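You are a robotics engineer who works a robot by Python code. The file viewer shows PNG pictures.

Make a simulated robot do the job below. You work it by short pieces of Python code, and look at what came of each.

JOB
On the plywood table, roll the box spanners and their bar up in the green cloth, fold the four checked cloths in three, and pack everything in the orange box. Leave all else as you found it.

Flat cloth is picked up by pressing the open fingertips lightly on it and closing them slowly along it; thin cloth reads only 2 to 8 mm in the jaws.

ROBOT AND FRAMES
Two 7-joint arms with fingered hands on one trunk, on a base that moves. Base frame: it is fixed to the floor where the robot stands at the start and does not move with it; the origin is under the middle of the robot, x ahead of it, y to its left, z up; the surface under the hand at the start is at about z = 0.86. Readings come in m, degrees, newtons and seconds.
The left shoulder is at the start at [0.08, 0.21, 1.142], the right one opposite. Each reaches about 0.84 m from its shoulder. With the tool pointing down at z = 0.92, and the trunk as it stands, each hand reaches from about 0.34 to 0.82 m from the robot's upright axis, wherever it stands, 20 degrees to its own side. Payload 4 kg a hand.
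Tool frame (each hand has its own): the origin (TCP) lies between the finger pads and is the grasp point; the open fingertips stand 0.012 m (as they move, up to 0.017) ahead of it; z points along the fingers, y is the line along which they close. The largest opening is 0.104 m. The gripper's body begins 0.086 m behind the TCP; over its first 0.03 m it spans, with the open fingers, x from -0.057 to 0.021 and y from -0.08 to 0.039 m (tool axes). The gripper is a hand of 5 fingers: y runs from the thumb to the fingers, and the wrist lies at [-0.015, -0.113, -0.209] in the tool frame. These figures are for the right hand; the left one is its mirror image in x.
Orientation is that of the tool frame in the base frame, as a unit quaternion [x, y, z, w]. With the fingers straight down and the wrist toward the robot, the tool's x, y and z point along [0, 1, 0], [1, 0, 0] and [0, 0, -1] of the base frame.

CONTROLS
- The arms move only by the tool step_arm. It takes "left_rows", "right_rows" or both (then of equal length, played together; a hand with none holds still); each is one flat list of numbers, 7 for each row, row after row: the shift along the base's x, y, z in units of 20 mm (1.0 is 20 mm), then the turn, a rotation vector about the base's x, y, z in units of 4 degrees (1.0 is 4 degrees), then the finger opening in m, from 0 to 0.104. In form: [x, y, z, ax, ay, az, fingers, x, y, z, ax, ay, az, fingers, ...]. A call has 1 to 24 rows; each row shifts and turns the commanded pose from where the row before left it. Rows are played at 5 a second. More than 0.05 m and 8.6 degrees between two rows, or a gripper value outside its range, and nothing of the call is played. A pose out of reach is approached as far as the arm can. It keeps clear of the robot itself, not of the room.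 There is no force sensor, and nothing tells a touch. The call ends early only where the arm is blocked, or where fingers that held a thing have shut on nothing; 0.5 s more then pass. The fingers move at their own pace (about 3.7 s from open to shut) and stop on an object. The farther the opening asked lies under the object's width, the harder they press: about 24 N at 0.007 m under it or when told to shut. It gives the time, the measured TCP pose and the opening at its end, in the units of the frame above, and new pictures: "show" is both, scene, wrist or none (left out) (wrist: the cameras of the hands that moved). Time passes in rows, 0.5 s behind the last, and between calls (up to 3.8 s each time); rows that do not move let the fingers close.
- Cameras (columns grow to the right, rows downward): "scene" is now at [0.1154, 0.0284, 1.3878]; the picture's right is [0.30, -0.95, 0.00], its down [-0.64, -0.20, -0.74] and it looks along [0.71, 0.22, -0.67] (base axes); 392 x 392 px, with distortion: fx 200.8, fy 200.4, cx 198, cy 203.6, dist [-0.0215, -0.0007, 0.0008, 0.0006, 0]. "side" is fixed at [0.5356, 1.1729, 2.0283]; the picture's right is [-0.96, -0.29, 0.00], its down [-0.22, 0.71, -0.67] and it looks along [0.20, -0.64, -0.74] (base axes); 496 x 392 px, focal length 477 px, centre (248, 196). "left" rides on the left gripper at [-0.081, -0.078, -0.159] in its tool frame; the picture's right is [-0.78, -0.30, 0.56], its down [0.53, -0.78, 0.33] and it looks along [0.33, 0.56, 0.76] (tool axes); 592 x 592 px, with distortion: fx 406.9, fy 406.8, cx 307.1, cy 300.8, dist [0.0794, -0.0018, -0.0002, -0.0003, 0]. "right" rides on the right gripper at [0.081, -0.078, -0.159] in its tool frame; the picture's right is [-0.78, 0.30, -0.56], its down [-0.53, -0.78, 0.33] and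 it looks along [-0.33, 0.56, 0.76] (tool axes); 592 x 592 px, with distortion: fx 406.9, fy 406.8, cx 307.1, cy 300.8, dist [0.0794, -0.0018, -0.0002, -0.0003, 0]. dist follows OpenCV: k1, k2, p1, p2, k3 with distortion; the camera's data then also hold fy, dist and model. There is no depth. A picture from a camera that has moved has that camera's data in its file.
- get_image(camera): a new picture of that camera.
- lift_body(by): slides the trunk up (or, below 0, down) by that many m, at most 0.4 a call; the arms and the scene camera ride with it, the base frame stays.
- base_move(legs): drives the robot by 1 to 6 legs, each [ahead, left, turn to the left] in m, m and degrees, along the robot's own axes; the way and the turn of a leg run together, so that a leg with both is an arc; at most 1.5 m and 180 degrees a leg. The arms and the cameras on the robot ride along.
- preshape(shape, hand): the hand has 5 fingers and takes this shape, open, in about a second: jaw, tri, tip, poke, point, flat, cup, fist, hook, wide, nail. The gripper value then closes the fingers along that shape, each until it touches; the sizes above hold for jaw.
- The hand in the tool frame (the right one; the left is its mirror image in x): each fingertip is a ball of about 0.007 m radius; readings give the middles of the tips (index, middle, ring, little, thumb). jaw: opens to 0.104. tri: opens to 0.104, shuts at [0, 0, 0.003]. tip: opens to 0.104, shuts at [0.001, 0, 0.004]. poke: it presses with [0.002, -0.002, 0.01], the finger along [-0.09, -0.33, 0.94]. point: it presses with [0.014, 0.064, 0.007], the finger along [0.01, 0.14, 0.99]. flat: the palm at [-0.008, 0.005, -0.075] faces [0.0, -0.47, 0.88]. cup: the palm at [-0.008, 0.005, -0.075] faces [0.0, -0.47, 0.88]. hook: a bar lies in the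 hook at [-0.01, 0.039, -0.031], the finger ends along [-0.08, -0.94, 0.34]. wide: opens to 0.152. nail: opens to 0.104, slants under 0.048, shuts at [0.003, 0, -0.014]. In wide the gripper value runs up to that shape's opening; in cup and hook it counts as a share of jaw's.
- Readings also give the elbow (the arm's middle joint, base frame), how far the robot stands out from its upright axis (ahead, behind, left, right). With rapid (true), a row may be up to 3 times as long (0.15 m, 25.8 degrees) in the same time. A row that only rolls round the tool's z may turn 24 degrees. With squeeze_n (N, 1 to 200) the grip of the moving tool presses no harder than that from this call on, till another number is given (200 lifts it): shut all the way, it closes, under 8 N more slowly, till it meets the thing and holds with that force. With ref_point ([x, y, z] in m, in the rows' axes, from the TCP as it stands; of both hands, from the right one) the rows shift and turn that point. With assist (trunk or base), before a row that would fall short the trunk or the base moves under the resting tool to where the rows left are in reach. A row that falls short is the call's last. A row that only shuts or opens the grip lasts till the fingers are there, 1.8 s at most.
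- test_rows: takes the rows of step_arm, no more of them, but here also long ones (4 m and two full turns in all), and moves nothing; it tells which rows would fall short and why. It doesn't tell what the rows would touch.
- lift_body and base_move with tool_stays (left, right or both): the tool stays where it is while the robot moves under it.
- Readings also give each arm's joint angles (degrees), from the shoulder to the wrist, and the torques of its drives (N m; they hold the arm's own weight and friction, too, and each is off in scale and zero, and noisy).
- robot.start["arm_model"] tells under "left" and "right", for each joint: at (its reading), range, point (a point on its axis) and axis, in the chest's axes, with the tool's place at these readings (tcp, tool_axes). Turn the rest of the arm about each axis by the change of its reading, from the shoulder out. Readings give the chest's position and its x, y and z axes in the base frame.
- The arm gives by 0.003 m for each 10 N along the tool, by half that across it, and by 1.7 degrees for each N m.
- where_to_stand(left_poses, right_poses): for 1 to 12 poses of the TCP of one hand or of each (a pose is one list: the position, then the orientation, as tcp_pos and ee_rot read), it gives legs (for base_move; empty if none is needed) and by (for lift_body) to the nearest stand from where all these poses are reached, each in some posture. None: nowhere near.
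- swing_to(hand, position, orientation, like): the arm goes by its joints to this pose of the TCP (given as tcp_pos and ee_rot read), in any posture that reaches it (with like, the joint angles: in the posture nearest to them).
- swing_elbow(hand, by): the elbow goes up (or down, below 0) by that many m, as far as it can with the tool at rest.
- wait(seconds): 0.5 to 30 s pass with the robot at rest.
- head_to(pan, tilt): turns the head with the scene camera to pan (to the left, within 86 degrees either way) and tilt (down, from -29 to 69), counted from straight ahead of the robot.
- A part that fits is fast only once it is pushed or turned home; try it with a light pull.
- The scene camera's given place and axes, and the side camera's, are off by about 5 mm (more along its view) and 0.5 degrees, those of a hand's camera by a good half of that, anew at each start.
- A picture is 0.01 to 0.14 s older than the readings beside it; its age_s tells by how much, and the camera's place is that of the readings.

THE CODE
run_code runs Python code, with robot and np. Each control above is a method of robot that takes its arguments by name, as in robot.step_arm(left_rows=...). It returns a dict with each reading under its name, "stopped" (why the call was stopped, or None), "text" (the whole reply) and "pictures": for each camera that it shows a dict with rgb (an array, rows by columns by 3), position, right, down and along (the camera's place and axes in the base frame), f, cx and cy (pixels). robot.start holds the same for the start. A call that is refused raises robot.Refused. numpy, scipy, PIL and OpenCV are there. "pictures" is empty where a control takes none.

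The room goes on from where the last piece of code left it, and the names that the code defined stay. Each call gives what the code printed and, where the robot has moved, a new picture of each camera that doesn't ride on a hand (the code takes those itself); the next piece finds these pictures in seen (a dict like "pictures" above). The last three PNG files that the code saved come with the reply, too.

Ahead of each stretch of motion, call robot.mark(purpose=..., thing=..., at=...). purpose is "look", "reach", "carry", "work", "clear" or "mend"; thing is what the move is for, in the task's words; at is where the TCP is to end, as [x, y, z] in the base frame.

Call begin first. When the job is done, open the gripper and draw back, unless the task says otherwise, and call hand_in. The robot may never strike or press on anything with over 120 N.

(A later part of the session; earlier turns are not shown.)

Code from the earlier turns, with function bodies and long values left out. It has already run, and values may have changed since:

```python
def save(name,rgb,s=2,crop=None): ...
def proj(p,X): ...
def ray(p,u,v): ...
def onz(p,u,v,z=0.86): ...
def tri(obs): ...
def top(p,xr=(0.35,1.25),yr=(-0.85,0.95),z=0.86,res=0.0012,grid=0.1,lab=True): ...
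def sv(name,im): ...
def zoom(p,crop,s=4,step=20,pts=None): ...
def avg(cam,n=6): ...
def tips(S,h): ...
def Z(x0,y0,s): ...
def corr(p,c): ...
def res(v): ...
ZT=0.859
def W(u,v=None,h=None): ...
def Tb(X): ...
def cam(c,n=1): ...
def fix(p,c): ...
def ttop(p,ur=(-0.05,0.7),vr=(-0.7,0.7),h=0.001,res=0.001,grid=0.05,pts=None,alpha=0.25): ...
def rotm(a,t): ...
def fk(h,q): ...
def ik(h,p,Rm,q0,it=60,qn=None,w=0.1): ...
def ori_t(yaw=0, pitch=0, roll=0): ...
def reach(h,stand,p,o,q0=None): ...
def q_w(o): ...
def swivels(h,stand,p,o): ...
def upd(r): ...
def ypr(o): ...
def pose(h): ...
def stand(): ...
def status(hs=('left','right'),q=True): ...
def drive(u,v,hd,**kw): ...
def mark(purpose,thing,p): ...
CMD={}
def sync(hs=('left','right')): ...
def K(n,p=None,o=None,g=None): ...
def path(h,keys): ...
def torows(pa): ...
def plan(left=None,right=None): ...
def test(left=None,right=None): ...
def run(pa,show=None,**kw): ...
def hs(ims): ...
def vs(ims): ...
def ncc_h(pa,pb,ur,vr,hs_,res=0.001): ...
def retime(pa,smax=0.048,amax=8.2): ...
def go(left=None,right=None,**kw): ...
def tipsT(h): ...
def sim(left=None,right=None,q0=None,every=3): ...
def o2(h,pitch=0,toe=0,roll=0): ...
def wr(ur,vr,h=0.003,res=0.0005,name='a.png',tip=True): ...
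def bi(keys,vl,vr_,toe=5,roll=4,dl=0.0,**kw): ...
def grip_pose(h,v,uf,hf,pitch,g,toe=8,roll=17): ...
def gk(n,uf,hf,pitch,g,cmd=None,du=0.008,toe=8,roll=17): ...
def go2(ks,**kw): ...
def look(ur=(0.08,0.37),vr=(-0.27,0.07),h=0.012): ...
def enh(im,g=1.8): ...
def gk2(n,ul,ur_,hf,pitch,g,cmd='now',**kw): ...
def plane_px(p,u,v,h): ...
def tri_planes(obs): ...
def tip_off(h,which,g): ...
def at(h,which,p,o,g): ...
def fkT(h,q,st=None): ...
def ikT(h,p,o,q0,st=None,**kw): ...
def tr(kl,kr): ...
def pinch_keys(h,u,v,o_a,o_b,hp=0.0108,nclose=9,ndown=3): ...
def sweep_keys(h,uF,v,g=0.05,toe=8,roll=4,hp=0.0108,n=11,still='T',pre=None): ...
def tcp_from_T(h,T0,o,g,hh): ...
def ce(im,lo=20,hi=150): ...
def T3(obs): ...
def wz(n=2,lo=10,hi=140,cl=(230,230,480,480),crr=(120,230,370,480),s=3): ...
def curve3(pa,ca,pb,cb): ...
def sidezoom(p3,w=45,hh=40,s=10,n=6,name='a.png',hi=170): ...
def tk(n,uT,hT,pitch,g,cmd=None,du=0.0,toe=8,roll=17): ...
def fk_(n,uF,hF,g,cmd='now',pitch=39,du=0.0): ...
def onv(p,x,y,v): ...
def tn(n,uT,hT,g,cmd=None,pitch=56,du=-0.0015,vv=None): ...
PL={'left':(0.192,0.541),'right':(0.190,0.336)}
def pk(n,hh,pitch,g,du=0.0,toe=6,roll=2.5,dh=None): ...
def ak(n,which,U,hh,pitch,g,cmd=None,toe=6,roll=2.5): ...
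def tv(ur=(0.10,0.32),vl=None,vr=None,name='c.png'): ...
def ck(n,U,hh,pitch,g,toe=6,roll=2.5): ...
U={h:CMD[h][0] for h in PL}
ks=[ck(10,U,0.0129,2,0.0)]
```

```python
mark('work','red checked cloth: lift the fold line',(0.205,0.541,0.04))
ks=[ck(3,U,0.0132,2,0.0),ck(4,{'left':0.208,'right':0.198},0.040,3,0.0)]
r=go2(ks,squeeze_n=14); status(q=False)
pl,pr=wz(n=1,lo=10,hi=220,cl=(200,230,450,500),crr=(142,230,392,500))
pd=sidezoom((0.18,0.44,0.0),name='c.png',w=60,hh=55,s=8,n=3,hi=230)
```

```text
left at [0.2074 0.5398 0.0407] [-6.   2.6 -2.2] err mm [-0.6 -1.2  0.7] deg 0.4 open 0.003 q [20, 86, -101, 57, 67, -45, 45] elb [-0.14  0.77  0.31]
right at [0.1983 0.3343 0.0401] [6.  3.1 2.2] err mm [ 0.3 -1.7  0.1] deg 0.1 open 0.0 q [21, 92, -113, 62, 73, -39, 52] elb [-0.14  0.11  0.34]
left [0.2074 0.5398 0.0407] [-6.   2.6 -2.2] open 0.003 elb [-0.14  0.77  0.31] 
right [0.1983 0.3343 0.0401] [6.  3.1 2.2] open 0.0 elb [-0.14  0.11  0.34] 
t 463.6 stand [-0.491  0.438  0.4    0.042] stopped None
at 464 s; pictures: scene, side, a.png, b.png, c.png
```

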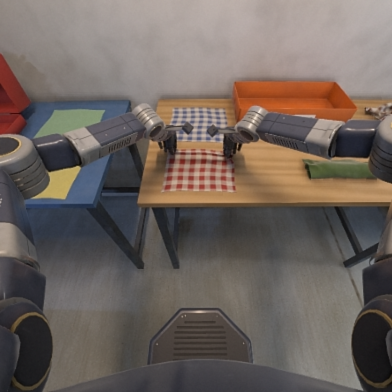

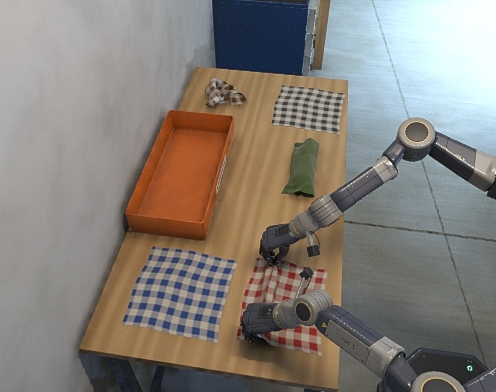

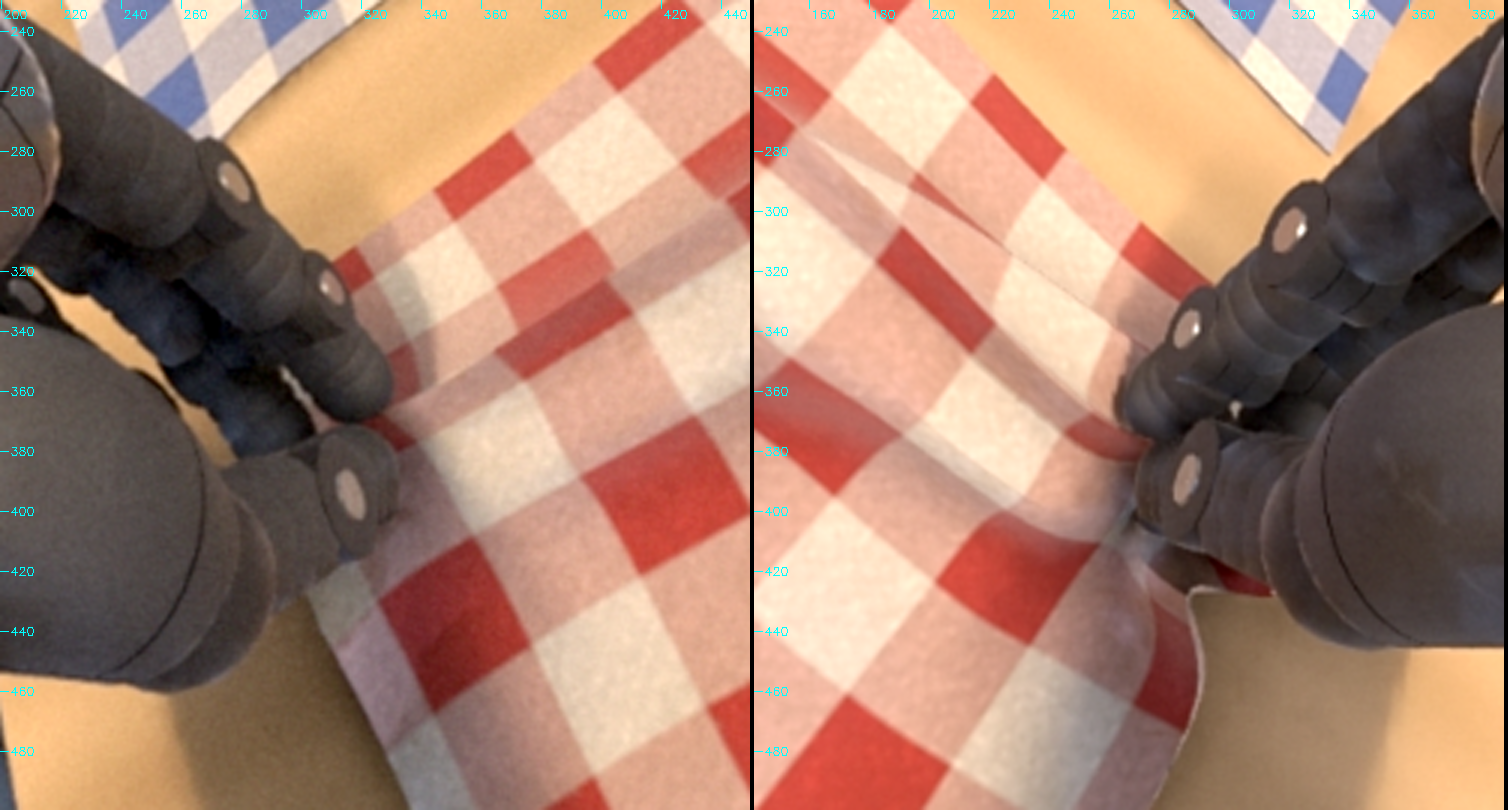

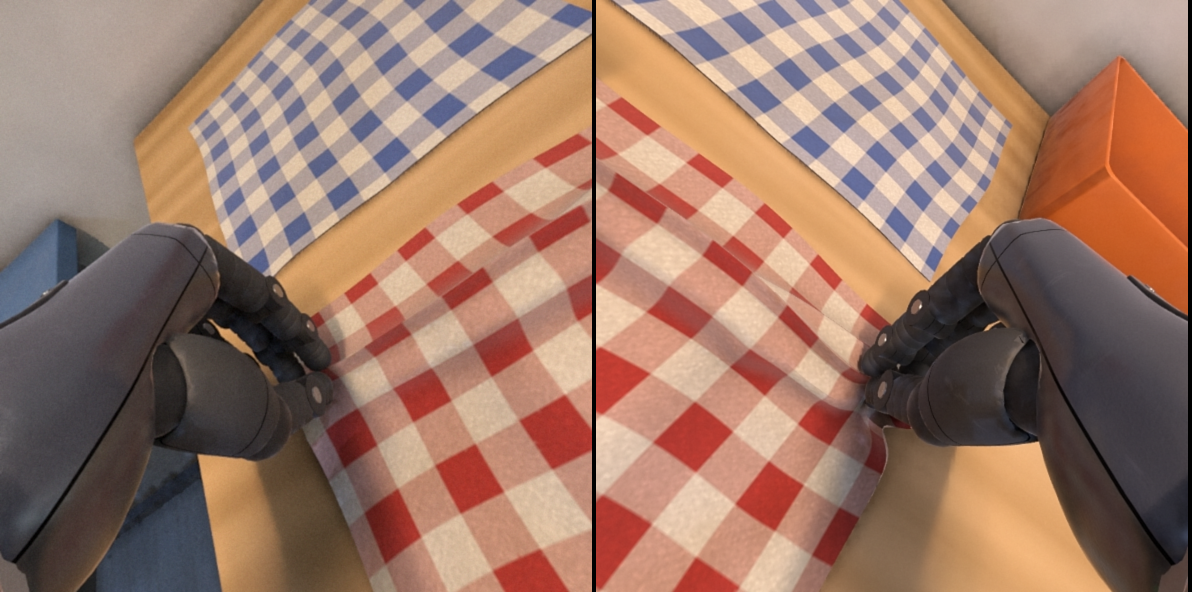

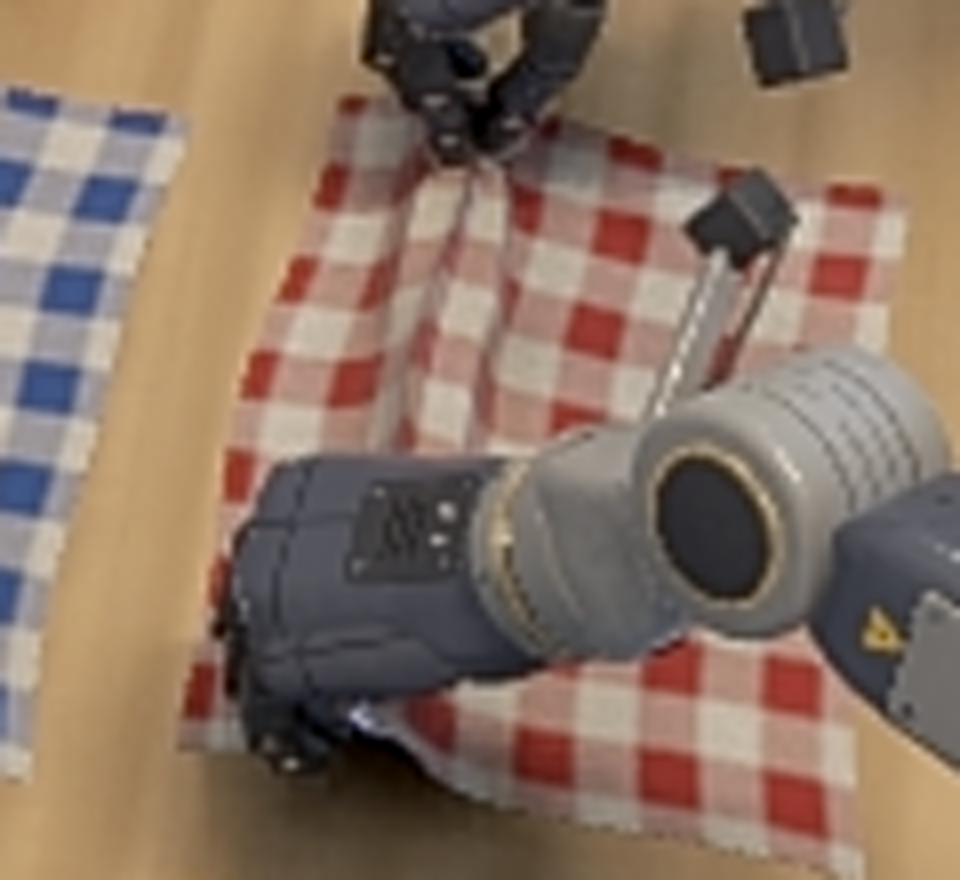

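```python
mark('work','red checked cloth: fold in three',(-0.012,0.541,0.205))
ks=[ck(3,0.175,0.11,7,0.0),ck(3,0.10,0.195,12,0.0),ck(4,-0.012,0.205,16,0.0)]
print(tr([k['left'] for k in ks],[k['right'] for k in ks]))
r=go2(ks); status(q=False)
pl,pr=cam('left'),cam('right'); sv('a.png',hs([pl['rgb'],pr['rgb']]))
ps=cam('scene',3); sv('b.png',zoom(ps,(130,110,270,240),7,10))
pd=sidezoom((0.0,0.44,0.1),name='c.png',w=60,hh=60,s=8,n=3,hi=230)
```

```text
(10, 'every row is in reach')
left at [-0.0123  0.5405  0.2054] [-6.2 15.7 -0.6] err mm [-0.3 -0.5  0.4] deg 0.3 open 0.003 q [45, 99, -81, 123, 52, -77, 78] elb [-0.22  0.87  0.37]
right at [-0.0129  0.3347  0.2052] [ 5.8 16.   1. ] err mm [-0.9 -1.3  0.2] deg 0.4 open 0.0 q [42, 82, -71, 124, 43, -90, 66] elb [-0.2   0.02  0.27]
left [-0.0123  0.5405  0.2054] [-6.2 15.7 -0.6] open 0.003 elb [-0.22  0.87  0.37] 
right [-0.0129  0.3347  0.2052] [ 5.8 16.   1. ] open 0.0 elb [-0.2   0.02  0.27] 
t 467.3 stand [-0.491  0.438  0.4    0.04 ] stopped None
at 469 s; pictures: scene, side, a.png, b.png, c.png
```

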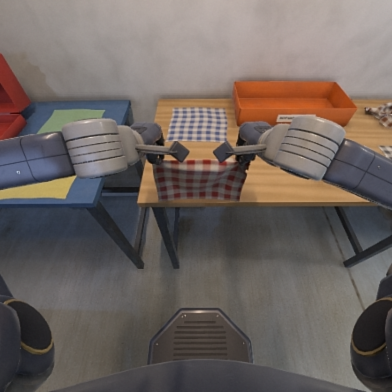

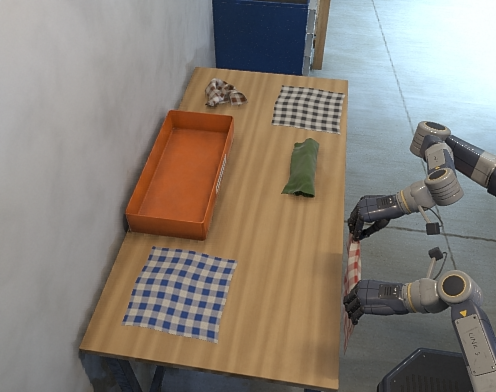

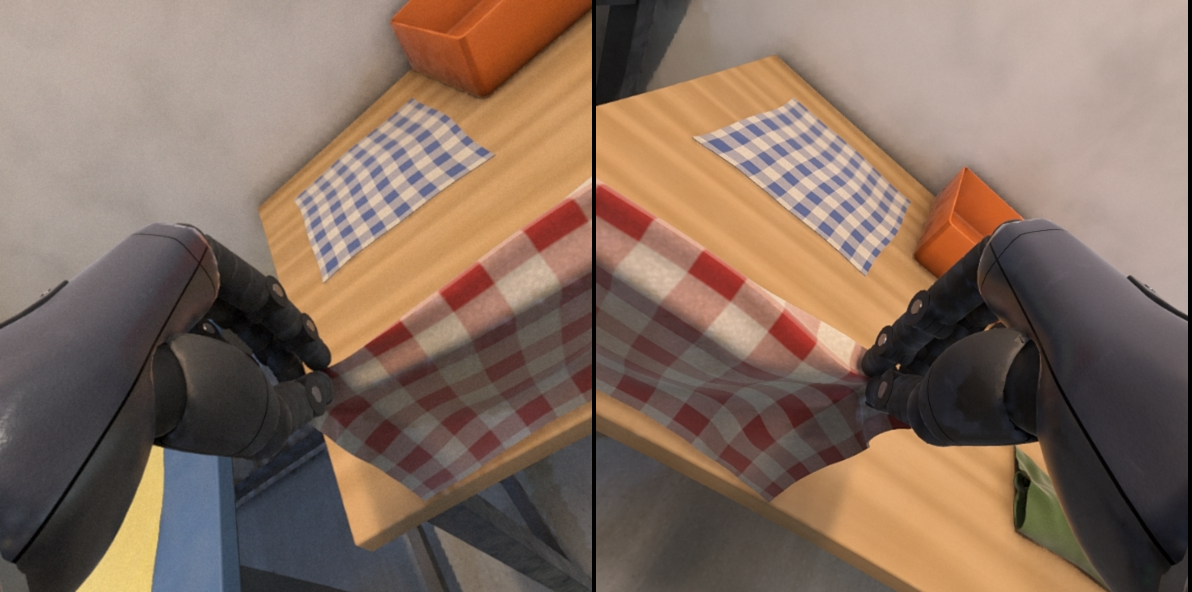

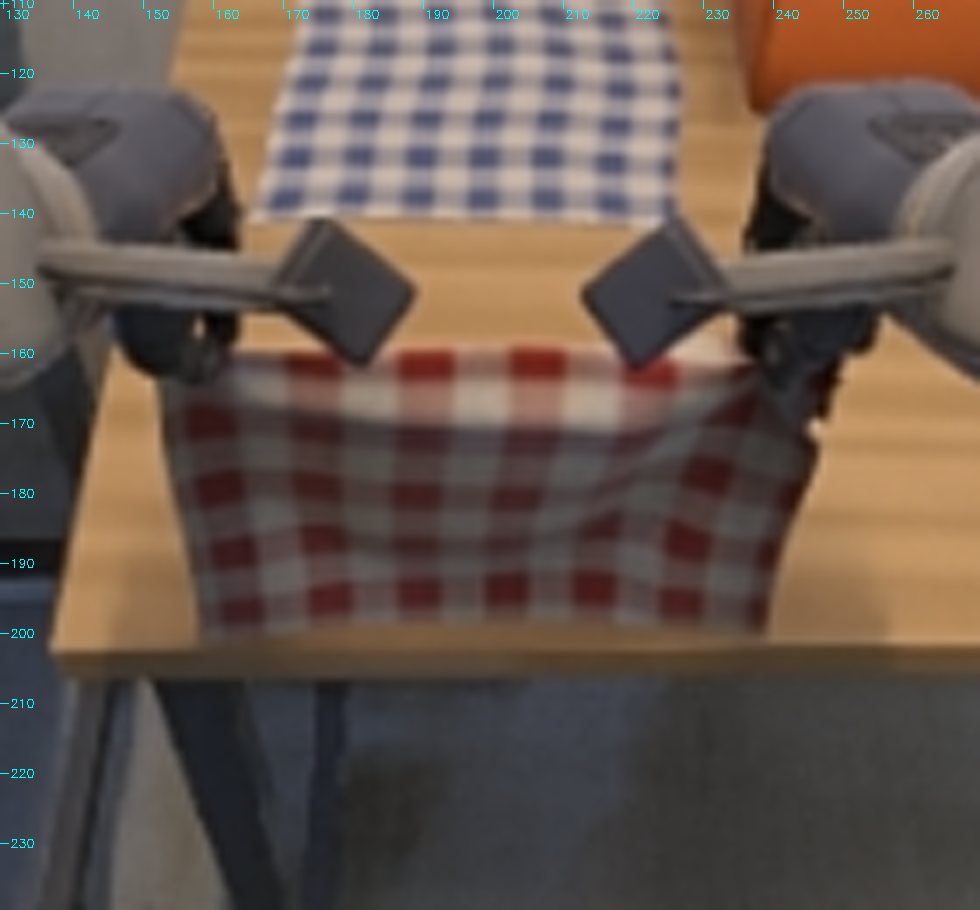

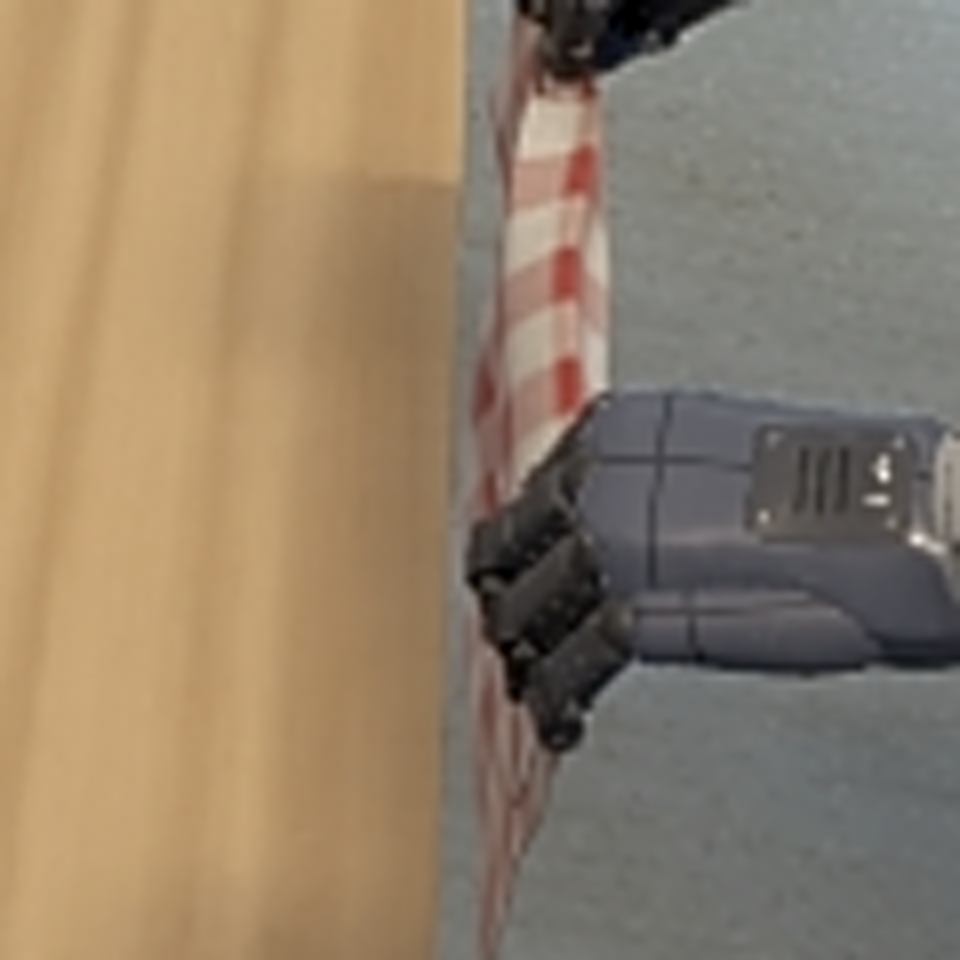

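```python
print('L corner',T3([(pl,424,498),(ps,158,201)])); print('R corner',T3([(pr,173,501),(ps,238.5,200.3)]))
print('mid',Tb(onz(ps,198,198.5,ZT+0.03)),Tb(onz(ps,198,198.5,ZT+0.04)))
pr3=cam('right',4); b=dict(pr3); b['rgb']=ce(pr3['rgb'],5,150)
sv('a.png',zoom(b,(400,430,520,580),7,20))
a=dict(pl); sv('b.png',hs([zoom(pl,(300,330,520,520),4,20),zoom(pr,(70,330,320,520),4,20)]))
```

```text
L corner (array([ 0.0074,  0.5797, -0.007 ]), array([0.0009, 0.0009]))
R corner (array([-0.0065,  0.3094,  0.0141]), array([0.0009, 0.0009]))
mid [-0.01005171  0.44264462  0.03      ] [-0.01723733  0.4426156   0.04      ]
at 469 s; pictures: a.png, b.png
```

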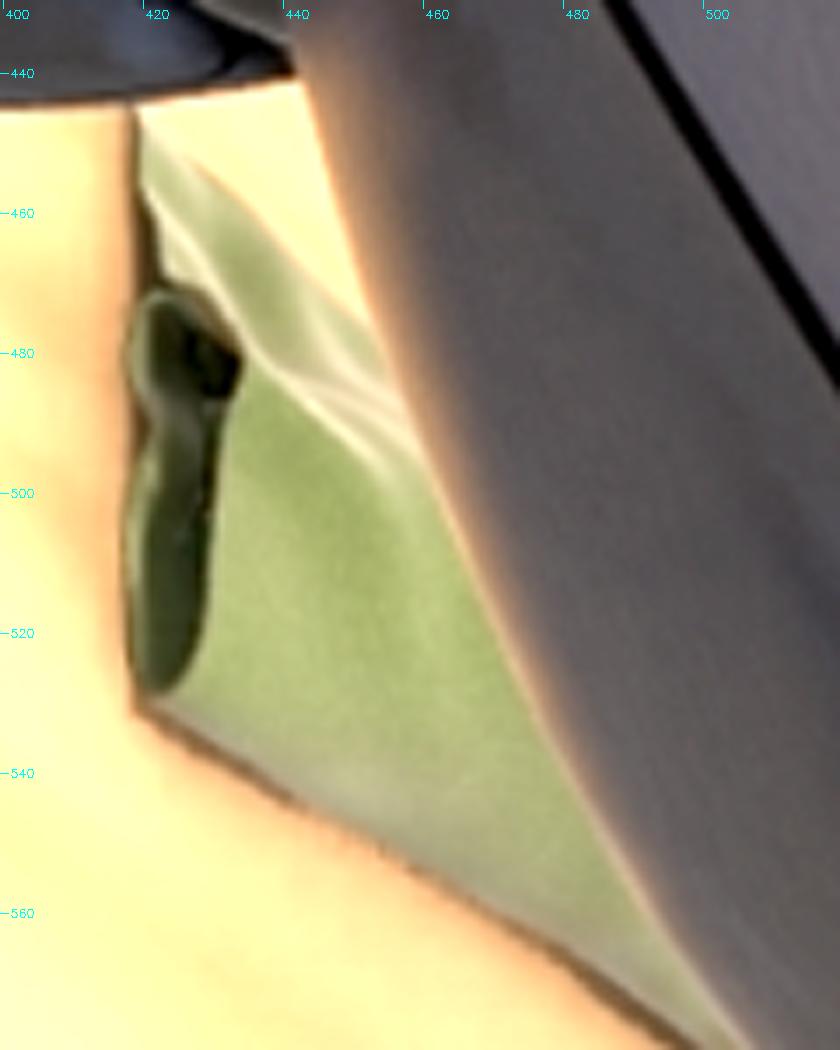

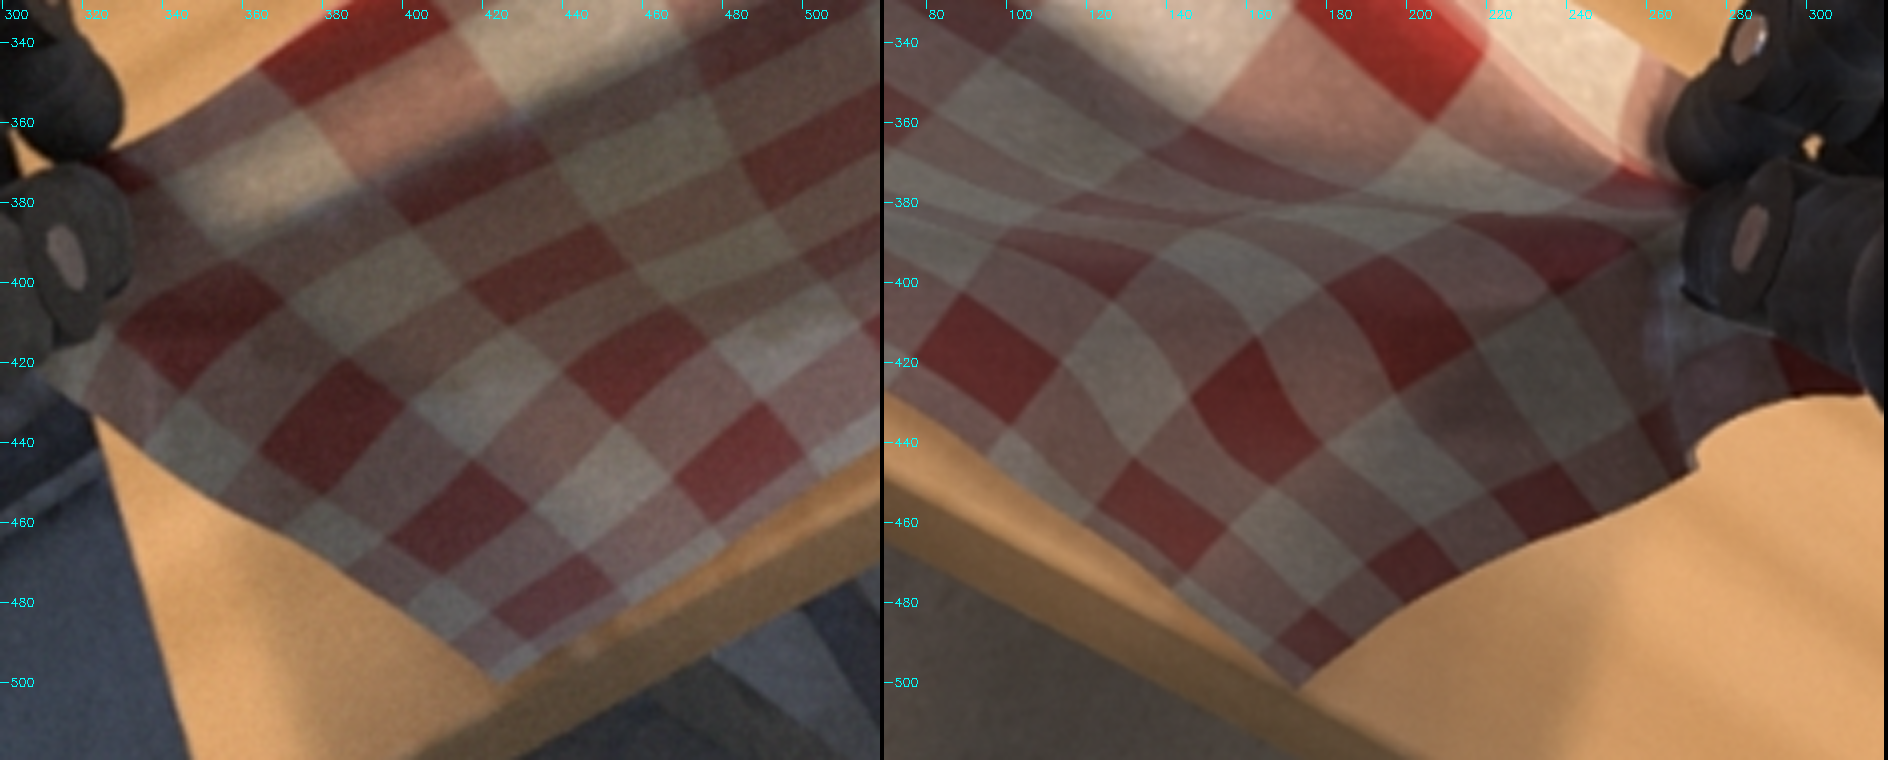

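```python
mark('work','red checked cloth: fold in three',(0.070,0.541,0.097))
ks=[ck(3,-0.008,0.166,16,0.0),ck(3,0.030,0.133,17,0.0),ck(4,0.070,0.096,18,0.0)]
print(tr([k['left'] for k in ks],[k['right'] for k in ks]))
r=go2(ks); status(q=False)
def chk(vc,n=3,ur=(-0.08,0.16)):
    global pl,pr,ps,pd
    pl,pr=cam('left'),cam('right'); sv('a.png',hs([pl['rgb'],pr['rgb']]))
    ps=cam('scene',n); pd=cam('side',n); vr=(vc-0.18,vc+0.18)
    sv('b.png',hs([ttop(ps,ur,vr,0.002,0.0005,0.05,alpha=0.2),ttop(pd,ur,vr,0.002,0.0005,0.05,alpha=0.2)]))
chk(0.44)
```

```text
(10, 'every row is in reach')
left at [0.0696 0.5397 0.096 ] [-6.3 17.9 -0.6] err mm [-0.4 -1.3 -0. ] deg 0.0 open 0.003 q [40, 85, -100, 107, 28, -62, 80] elb [-0.2   0.86  0.3 ]
right at [0.0693 0.3351 0.0962] [ 6.2 17.7  0.5] err mm [-0.7 -0.9  0.2] deg 0.3 open 0.0 q [42, 69, -88, 108, 23, -69, 64] elb [-0.22  0.02  0.22]
left [0.0696 0.5397 0.096 ] [-6.3 17.9 -0.6] open 0.003 elb [-0.2   0.86  0.3 ] 
right [0.0693 0.3351 0.0962] [ 6.2 17.7  0.5] open 0.0 elb [-0.22  0.02  0.22] 
t 471.9 stand [-0.491  0.438  0.4    0.039] stopped None
at 473 s; pictures: scene, side, a.png, b.png
```

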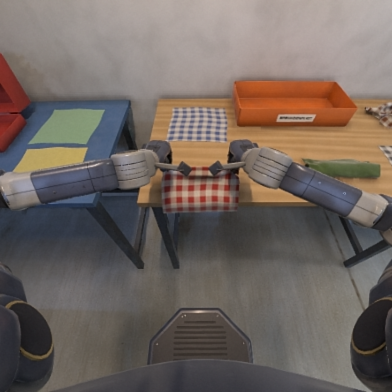

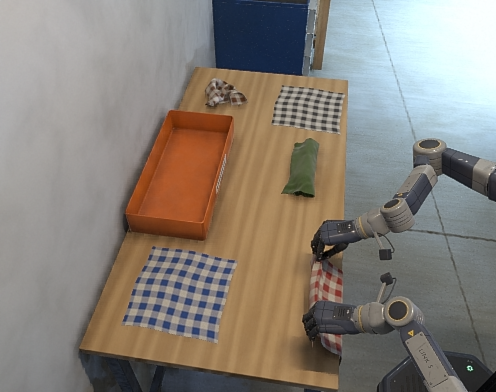

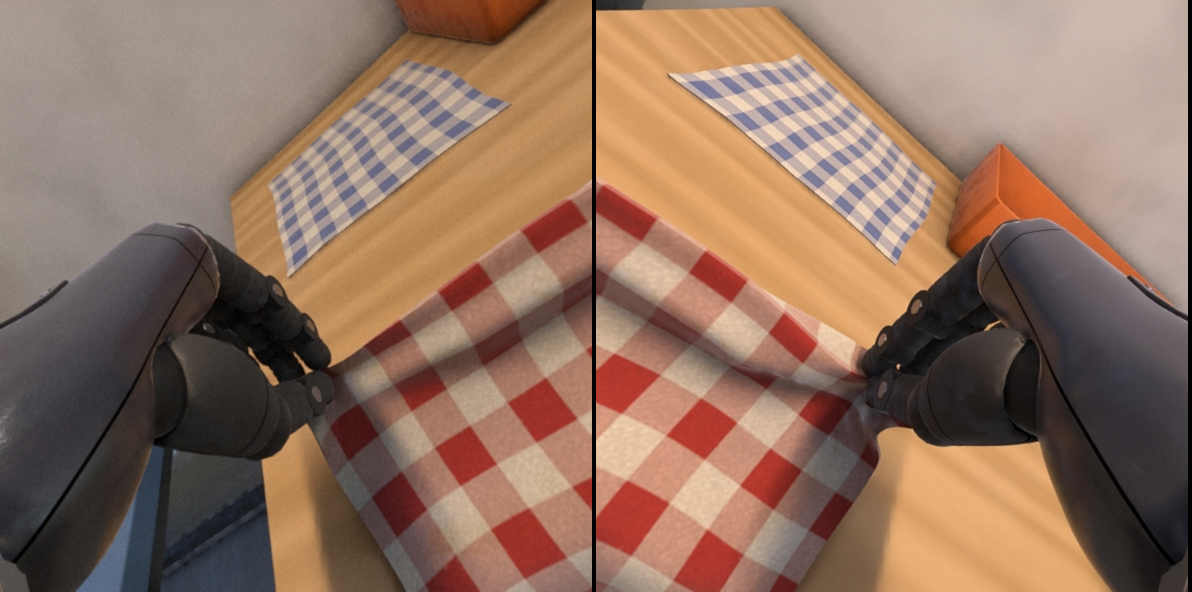

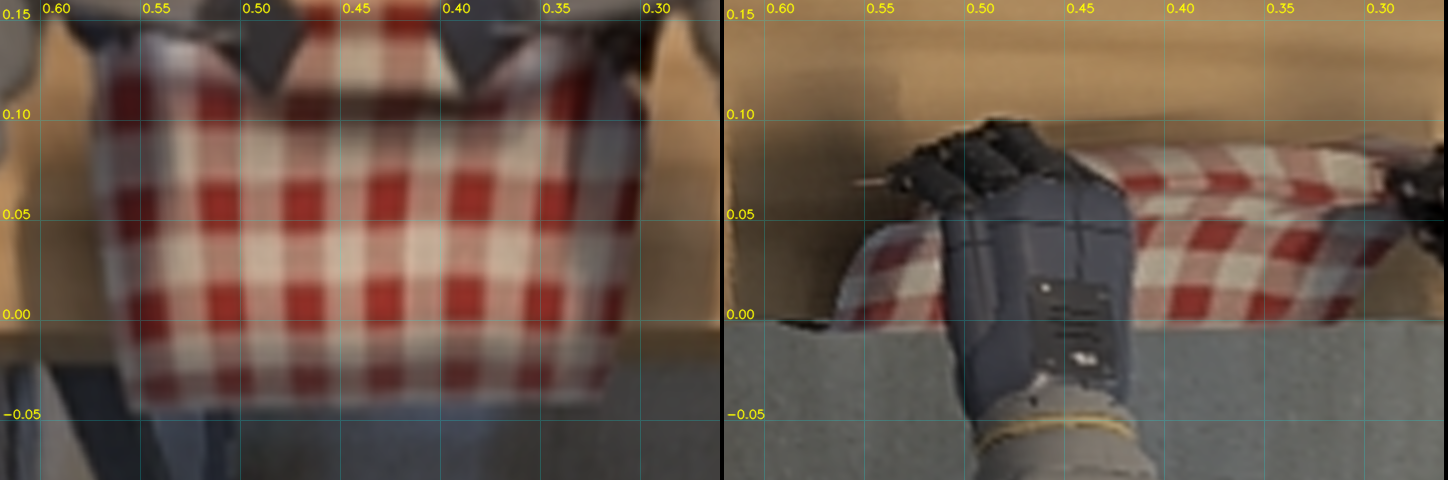

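```python
ks=[ck(5,0.115,0.088,17,0.0)]
r=go2(ks); status(q=False)
chk(0.44)
```

```text
left at [0.1147 0.5399 0.088 ] [-6.2 16.9 -0.6] err mm [-0.3 -1.1 -0. ] deg 0.2 open 0.003 q [37, 85, -100, 96, 32, -56, 75] elb [-0.18  0.84  0.3 ]
right at [0.1143 0.3351 0.0883] [ 6.3 17.   0.6] err mm [-0.7 -0.9  0.3] deg 0.2 open 0.0 q [38, 70, -87, 97, 26, -63, 60] elb [-0.2   0.04  0.22]
left [0.1147 0.5399 0.088 ] [-6.2 16.9 -0.6] open 0.003 elb [-0.18  0.84  0.3 ] 
right [0.1143 0.3351 0.0883] [ 6.3 17.   0.6] open 0.0 elb [-0.2   0.04  0.22] 
t 474.2 stand [-0.491  0.438  0.4    0.041] stopped None
at 475 s; pictures: scene, side, a.png, b.png
```

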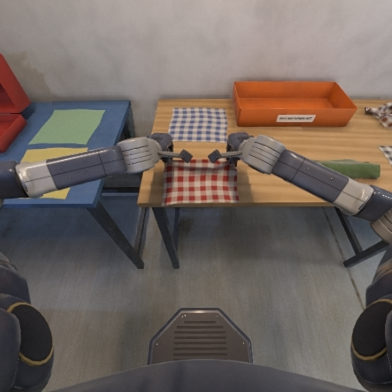

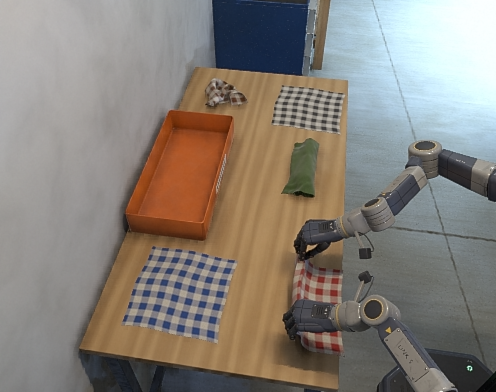

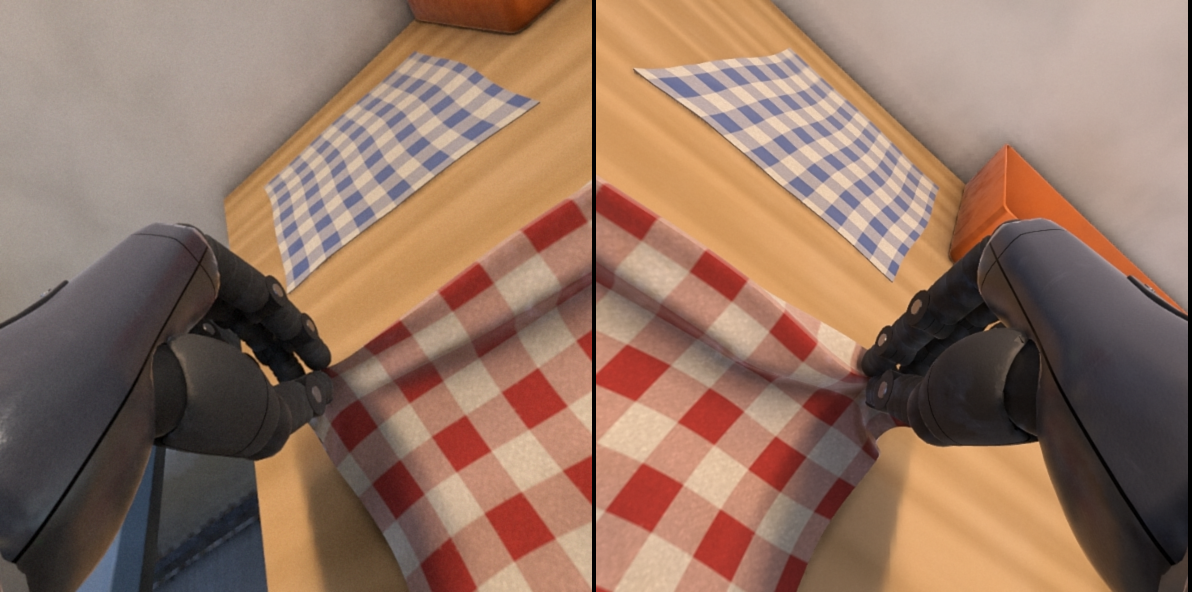

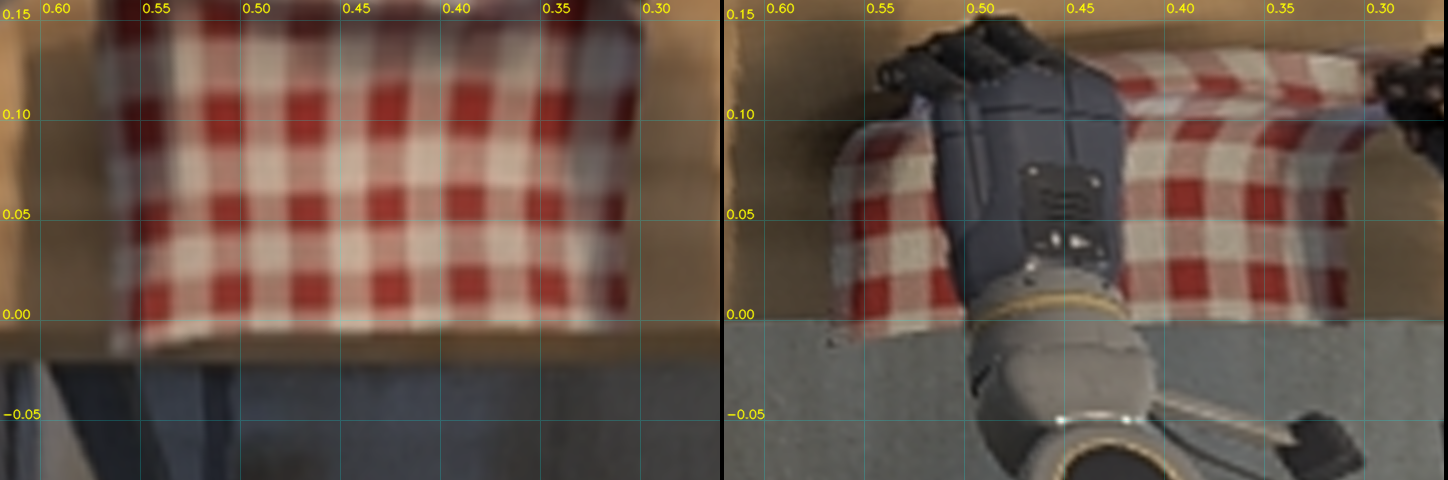

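```python
mark('work','red checked cloth: fold in three',(0.0,0.541,0.018))
ks=[ck(3,0.080,0.090,22,0.0),ck(4,0.040,0.058,32,0.0)]
print(tr([k['left'] for k in ks],[k['right'] for k in ks]))
r=go2(ks); status(q=False)
chk(0.44)
```

```text
(7, 'every row is in reach')
left at [0.0394 0.5399 0.0583] [-7.  31.6  1. ] err mm [-0.6 -1.1  0.3] deg 0.3 open 0.0025 q [46, 70, -113, 114, -10, -66, 92] elb [-0.23  0.87  0.23]
right at [0.0392 0.3349 0.0583] [ 7.  31.7 -1.1] err mm [-0.8 -1.1  0.3] deg 0.2 open 0.0 q [53, 55, -106, 114, -13, -63, 75] elb [-0.28  0.02  0.16]
left [0.0394 0.5399 0.0583] [-7.  31.6  1. ] open 0.0025 elb [-0.23  0.87  0.23] 
right [0.0392 0.3349 0.0583] [ 7.  31.7 -1.1] open 0.0 elb [-0.28  0.02  0.16] 
t 476.9 stand [-0.491  0.438  0.4    0.041] stopped None
at 477 s; pictures: scene, side, a.png, b.png
```

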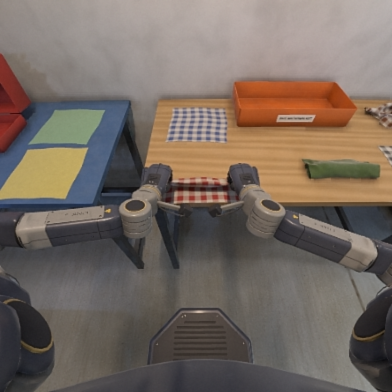

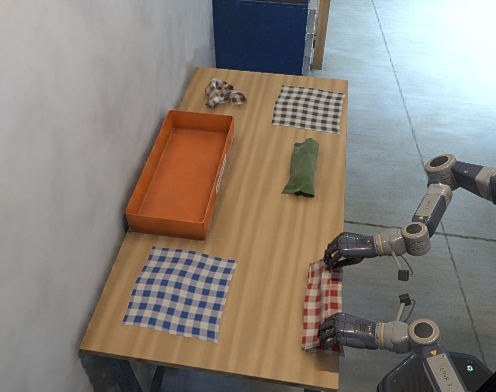

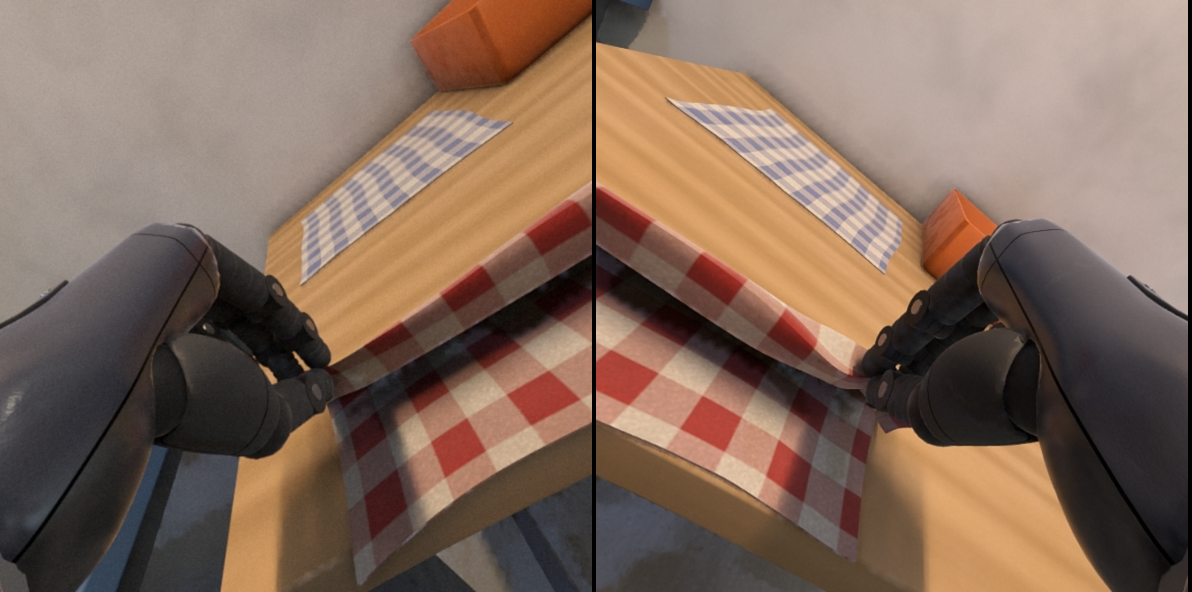

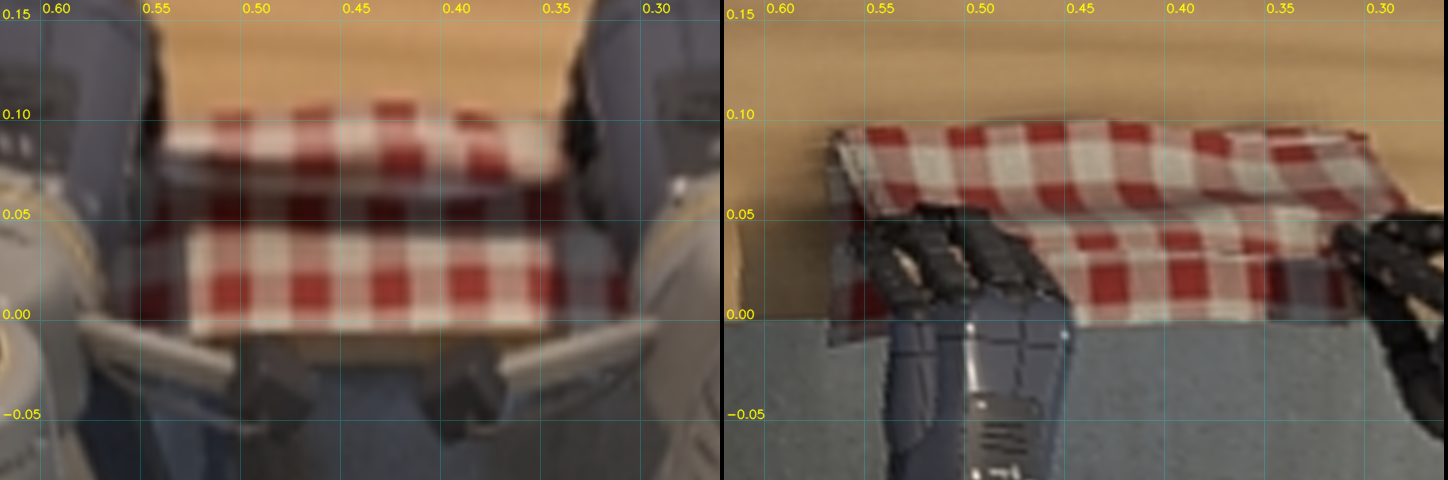

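```python
ks=[ck(5,{'left':0.007,'right':0.012},0.0165,43,0.0)]
print(tr([k['left'] for k in ks],[k['right'] for k in ks]))
r=go2(ks); status(q=False)
chk(0.44); print(tipsT('left').round(4),tipsT('right').round(4))
```

```text
(5, 'every row is in reach')
left at [0.0067 0.5402 0.0174] [-8.2 42.7  3. ] err mm [-0.3 -0.8  0.9] deg 0.1 open 0.002 q [50, 59, -129, 111, -41, -71, 105] elb [-0.26  0.86  0.18]
right at [0.0116 0.3348 0.0175] [ 8.  42.8 -2.9] err mm [-0.4 -1.2  1. ] deg 0.2 open 0.0 q [64, 45, -125, 110, -47, -59, 91] elb [-0.33  0.02  0.12]
left [0.0067 0.5402 0.0174] [-8.2 42.7  3. ] open 0.002 elb [-0.26  0.86  0.18] 
right [0.0116 0.3348 0.0175] [ 8.  42.8 -2.9] open 0.0 elb [-0.33  0.02  0.12] 
t 478.4 stand [-0.491  0.438  0.4    0.039] stopped None
[[0.0164 0.5331 0.0221]
 [0.0145 0.5497 0.0195]
 [0.0128 0.5674 0.0196]
 [0.0058 0.5828 0.0309]
 [0.0049 0.5382 0.0133]] [[0.0175 0.3421 0.0166]
 [0.0179 0.3248 0.0166]
 [0.0146 0.307  0.0182]
 [0.0095 0.2919 0.0297]
 [0.0095 0.3337 0.0103]]
at 478 s; pictures: scene, side, a.png, b.png
```

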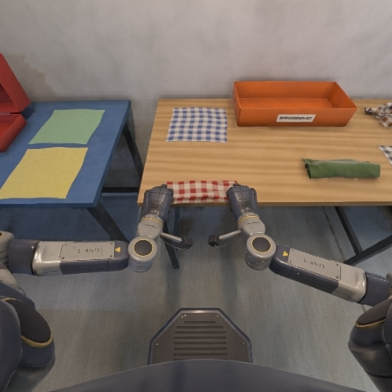

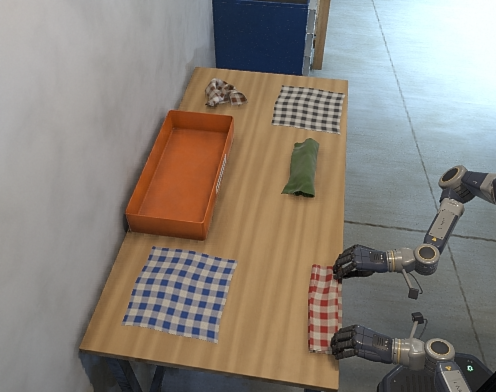

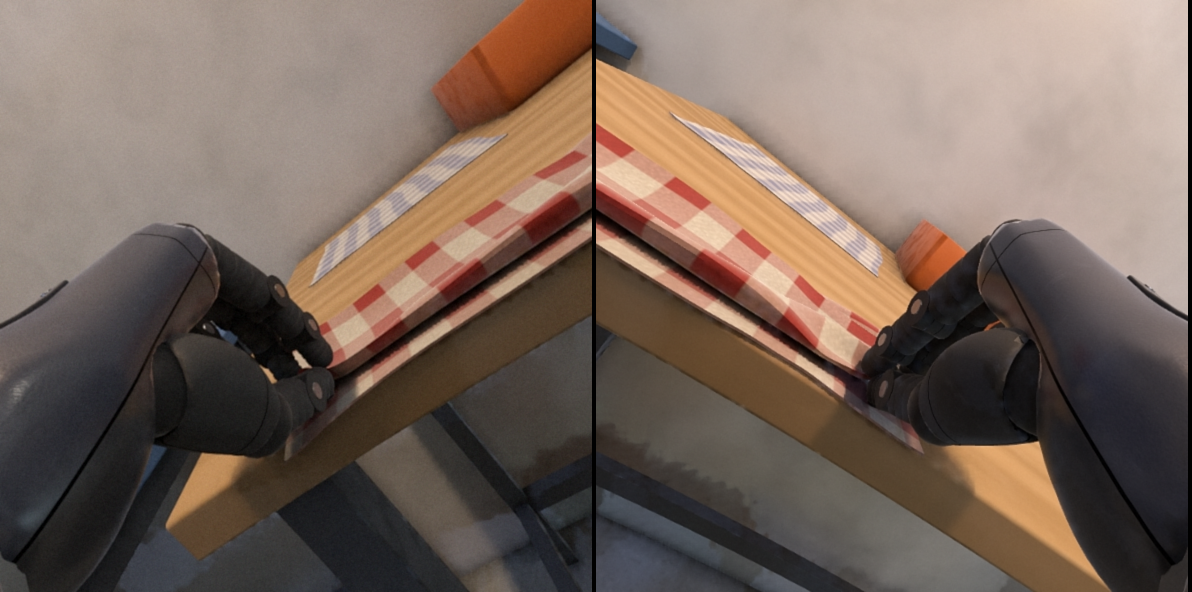

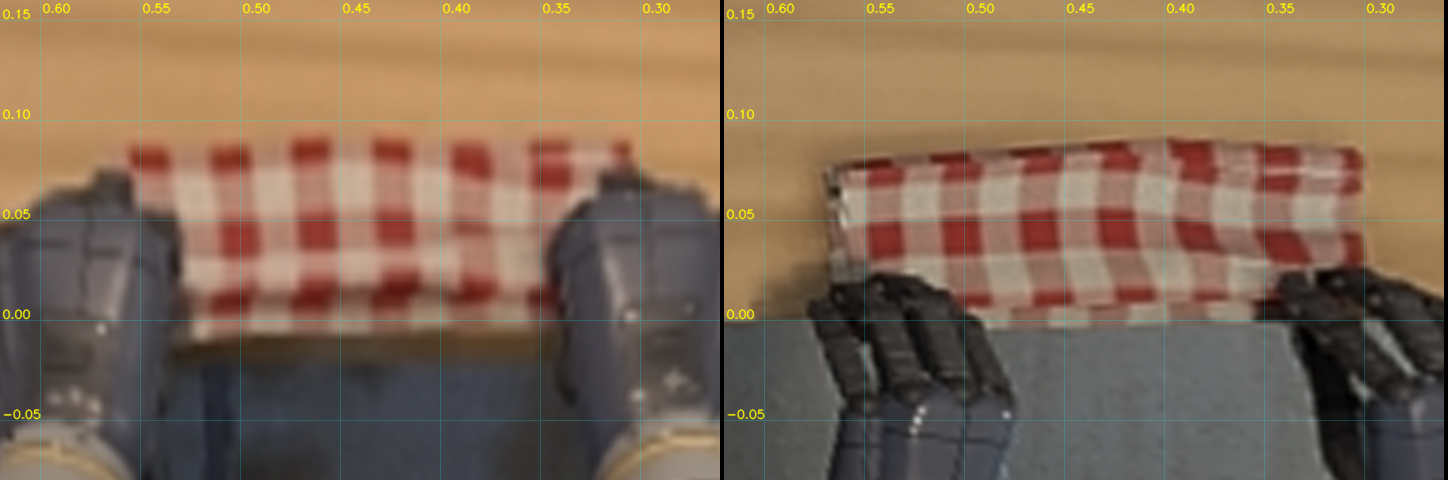

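```python
def dk(n,which,U,H,pitch,g,cmd='now',toe=6,roll=2.5):
    """digit 'which' at (U,H); TCP v from PL"""
    out={}
    for h in PL:
        o=o2(h,pitch,toe,roll); p=at(h,which,(U[h] if isinstance(U,dict) else U,0,H[h] if isinstance(H,dict) else H),o,g); p[1]=PL[h][1]
        out[h]=K(n,p,o,(g,) if cmd is None else (g if cmd=='now' else cmd))
    return out
ks=[ck(2,{'left':0.000,'right':0.005},0.0185,43,0.0)]
r=go2(ks)
mark('clear','red checked cloth',(-0.005,0.541,0.01))
ks=[dk(3,'T',{'left':-0.014,'right':-0.011},0.012,43,0.017,cmd=0.06),dk(6,'F',0.027,0.030,41,0.055,cmd=0.06)]
print(tr([k['left'] for k in ks],[k['right'] for k in ks]))
r=go2(ks); status(q=False)
chk(0.44); print(tipsT('left').round(4),tipsT('right').round(4))
```

```text
left at [-0.0002  0.5403  0.0194] [-8.2 42.6  2.9] err mm [-0.2 -0.7  0.9] deg 0.2 open 0.0015 q [51, 59, -130, 112, -41, -72, 104] elb [-0.26  0.86  0.18]
right at [0.0044 0.3347 0.0183] [ 7.8 42.6 -2.7] err mm [-0.6 -1.3 -0.2] deg 0.3 open 0.0 q [65, 45, -126, 112, -47, -60, 91] elb [-0.33  0.02  0.12]
(9, 'every row is in reach')
left at [-0.0022  0.5399  0.0104] [-7.9 40.8  2.5] err mm [-0.9 -1.1  0. ] deg 0.1 open 0.0595 q [51, 59, -130, 112, -40, -72, 104] elb [-0.26  0.86  0.18]
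right at [-0.0021  0.3343  0.0104] [ 7.7 41.  -2.5] err mm [-0.7 -1.7  0. ] deg 0.3 open 0.0615 q [66, 45, -128, 112, -46, -60, 90] elb [-0.33  0.02  0.12]
left [-0.0022  0.5399  0.0104] [-7.9 40.8  2.5] open 0.0595 elb [-0.26  0.86  0.18] 
right [-0.0021  0.3343  0.0104] [ 7.7 41.  -2.5] open 0.0615 elb [-0.33  0.02  0.12] 
t 481.3 stand [-0.491  0.438  0.4    0.039] stopped None
[[ 0.0266  0.5293  0.0314]
 [ 0.0284  0.5468  0.0318]
 [ 0.0289  0.5625  0.0347]
 [ 0.0247  0.5791  0.0469]
 [-0.0286  0.5441 -0.0167]] [[ 0.0277  0.3441  0.0311]
 [ 0.0294  0.3275  0.032 ]
 [ 0.0283  0.3099  0.0367]
 [ 0.0247  0.2964  0.0469]
 [-0.0299  0.3306 -0.0185]]
at 481 s; pictures: scene, side, a.png, b.png
```

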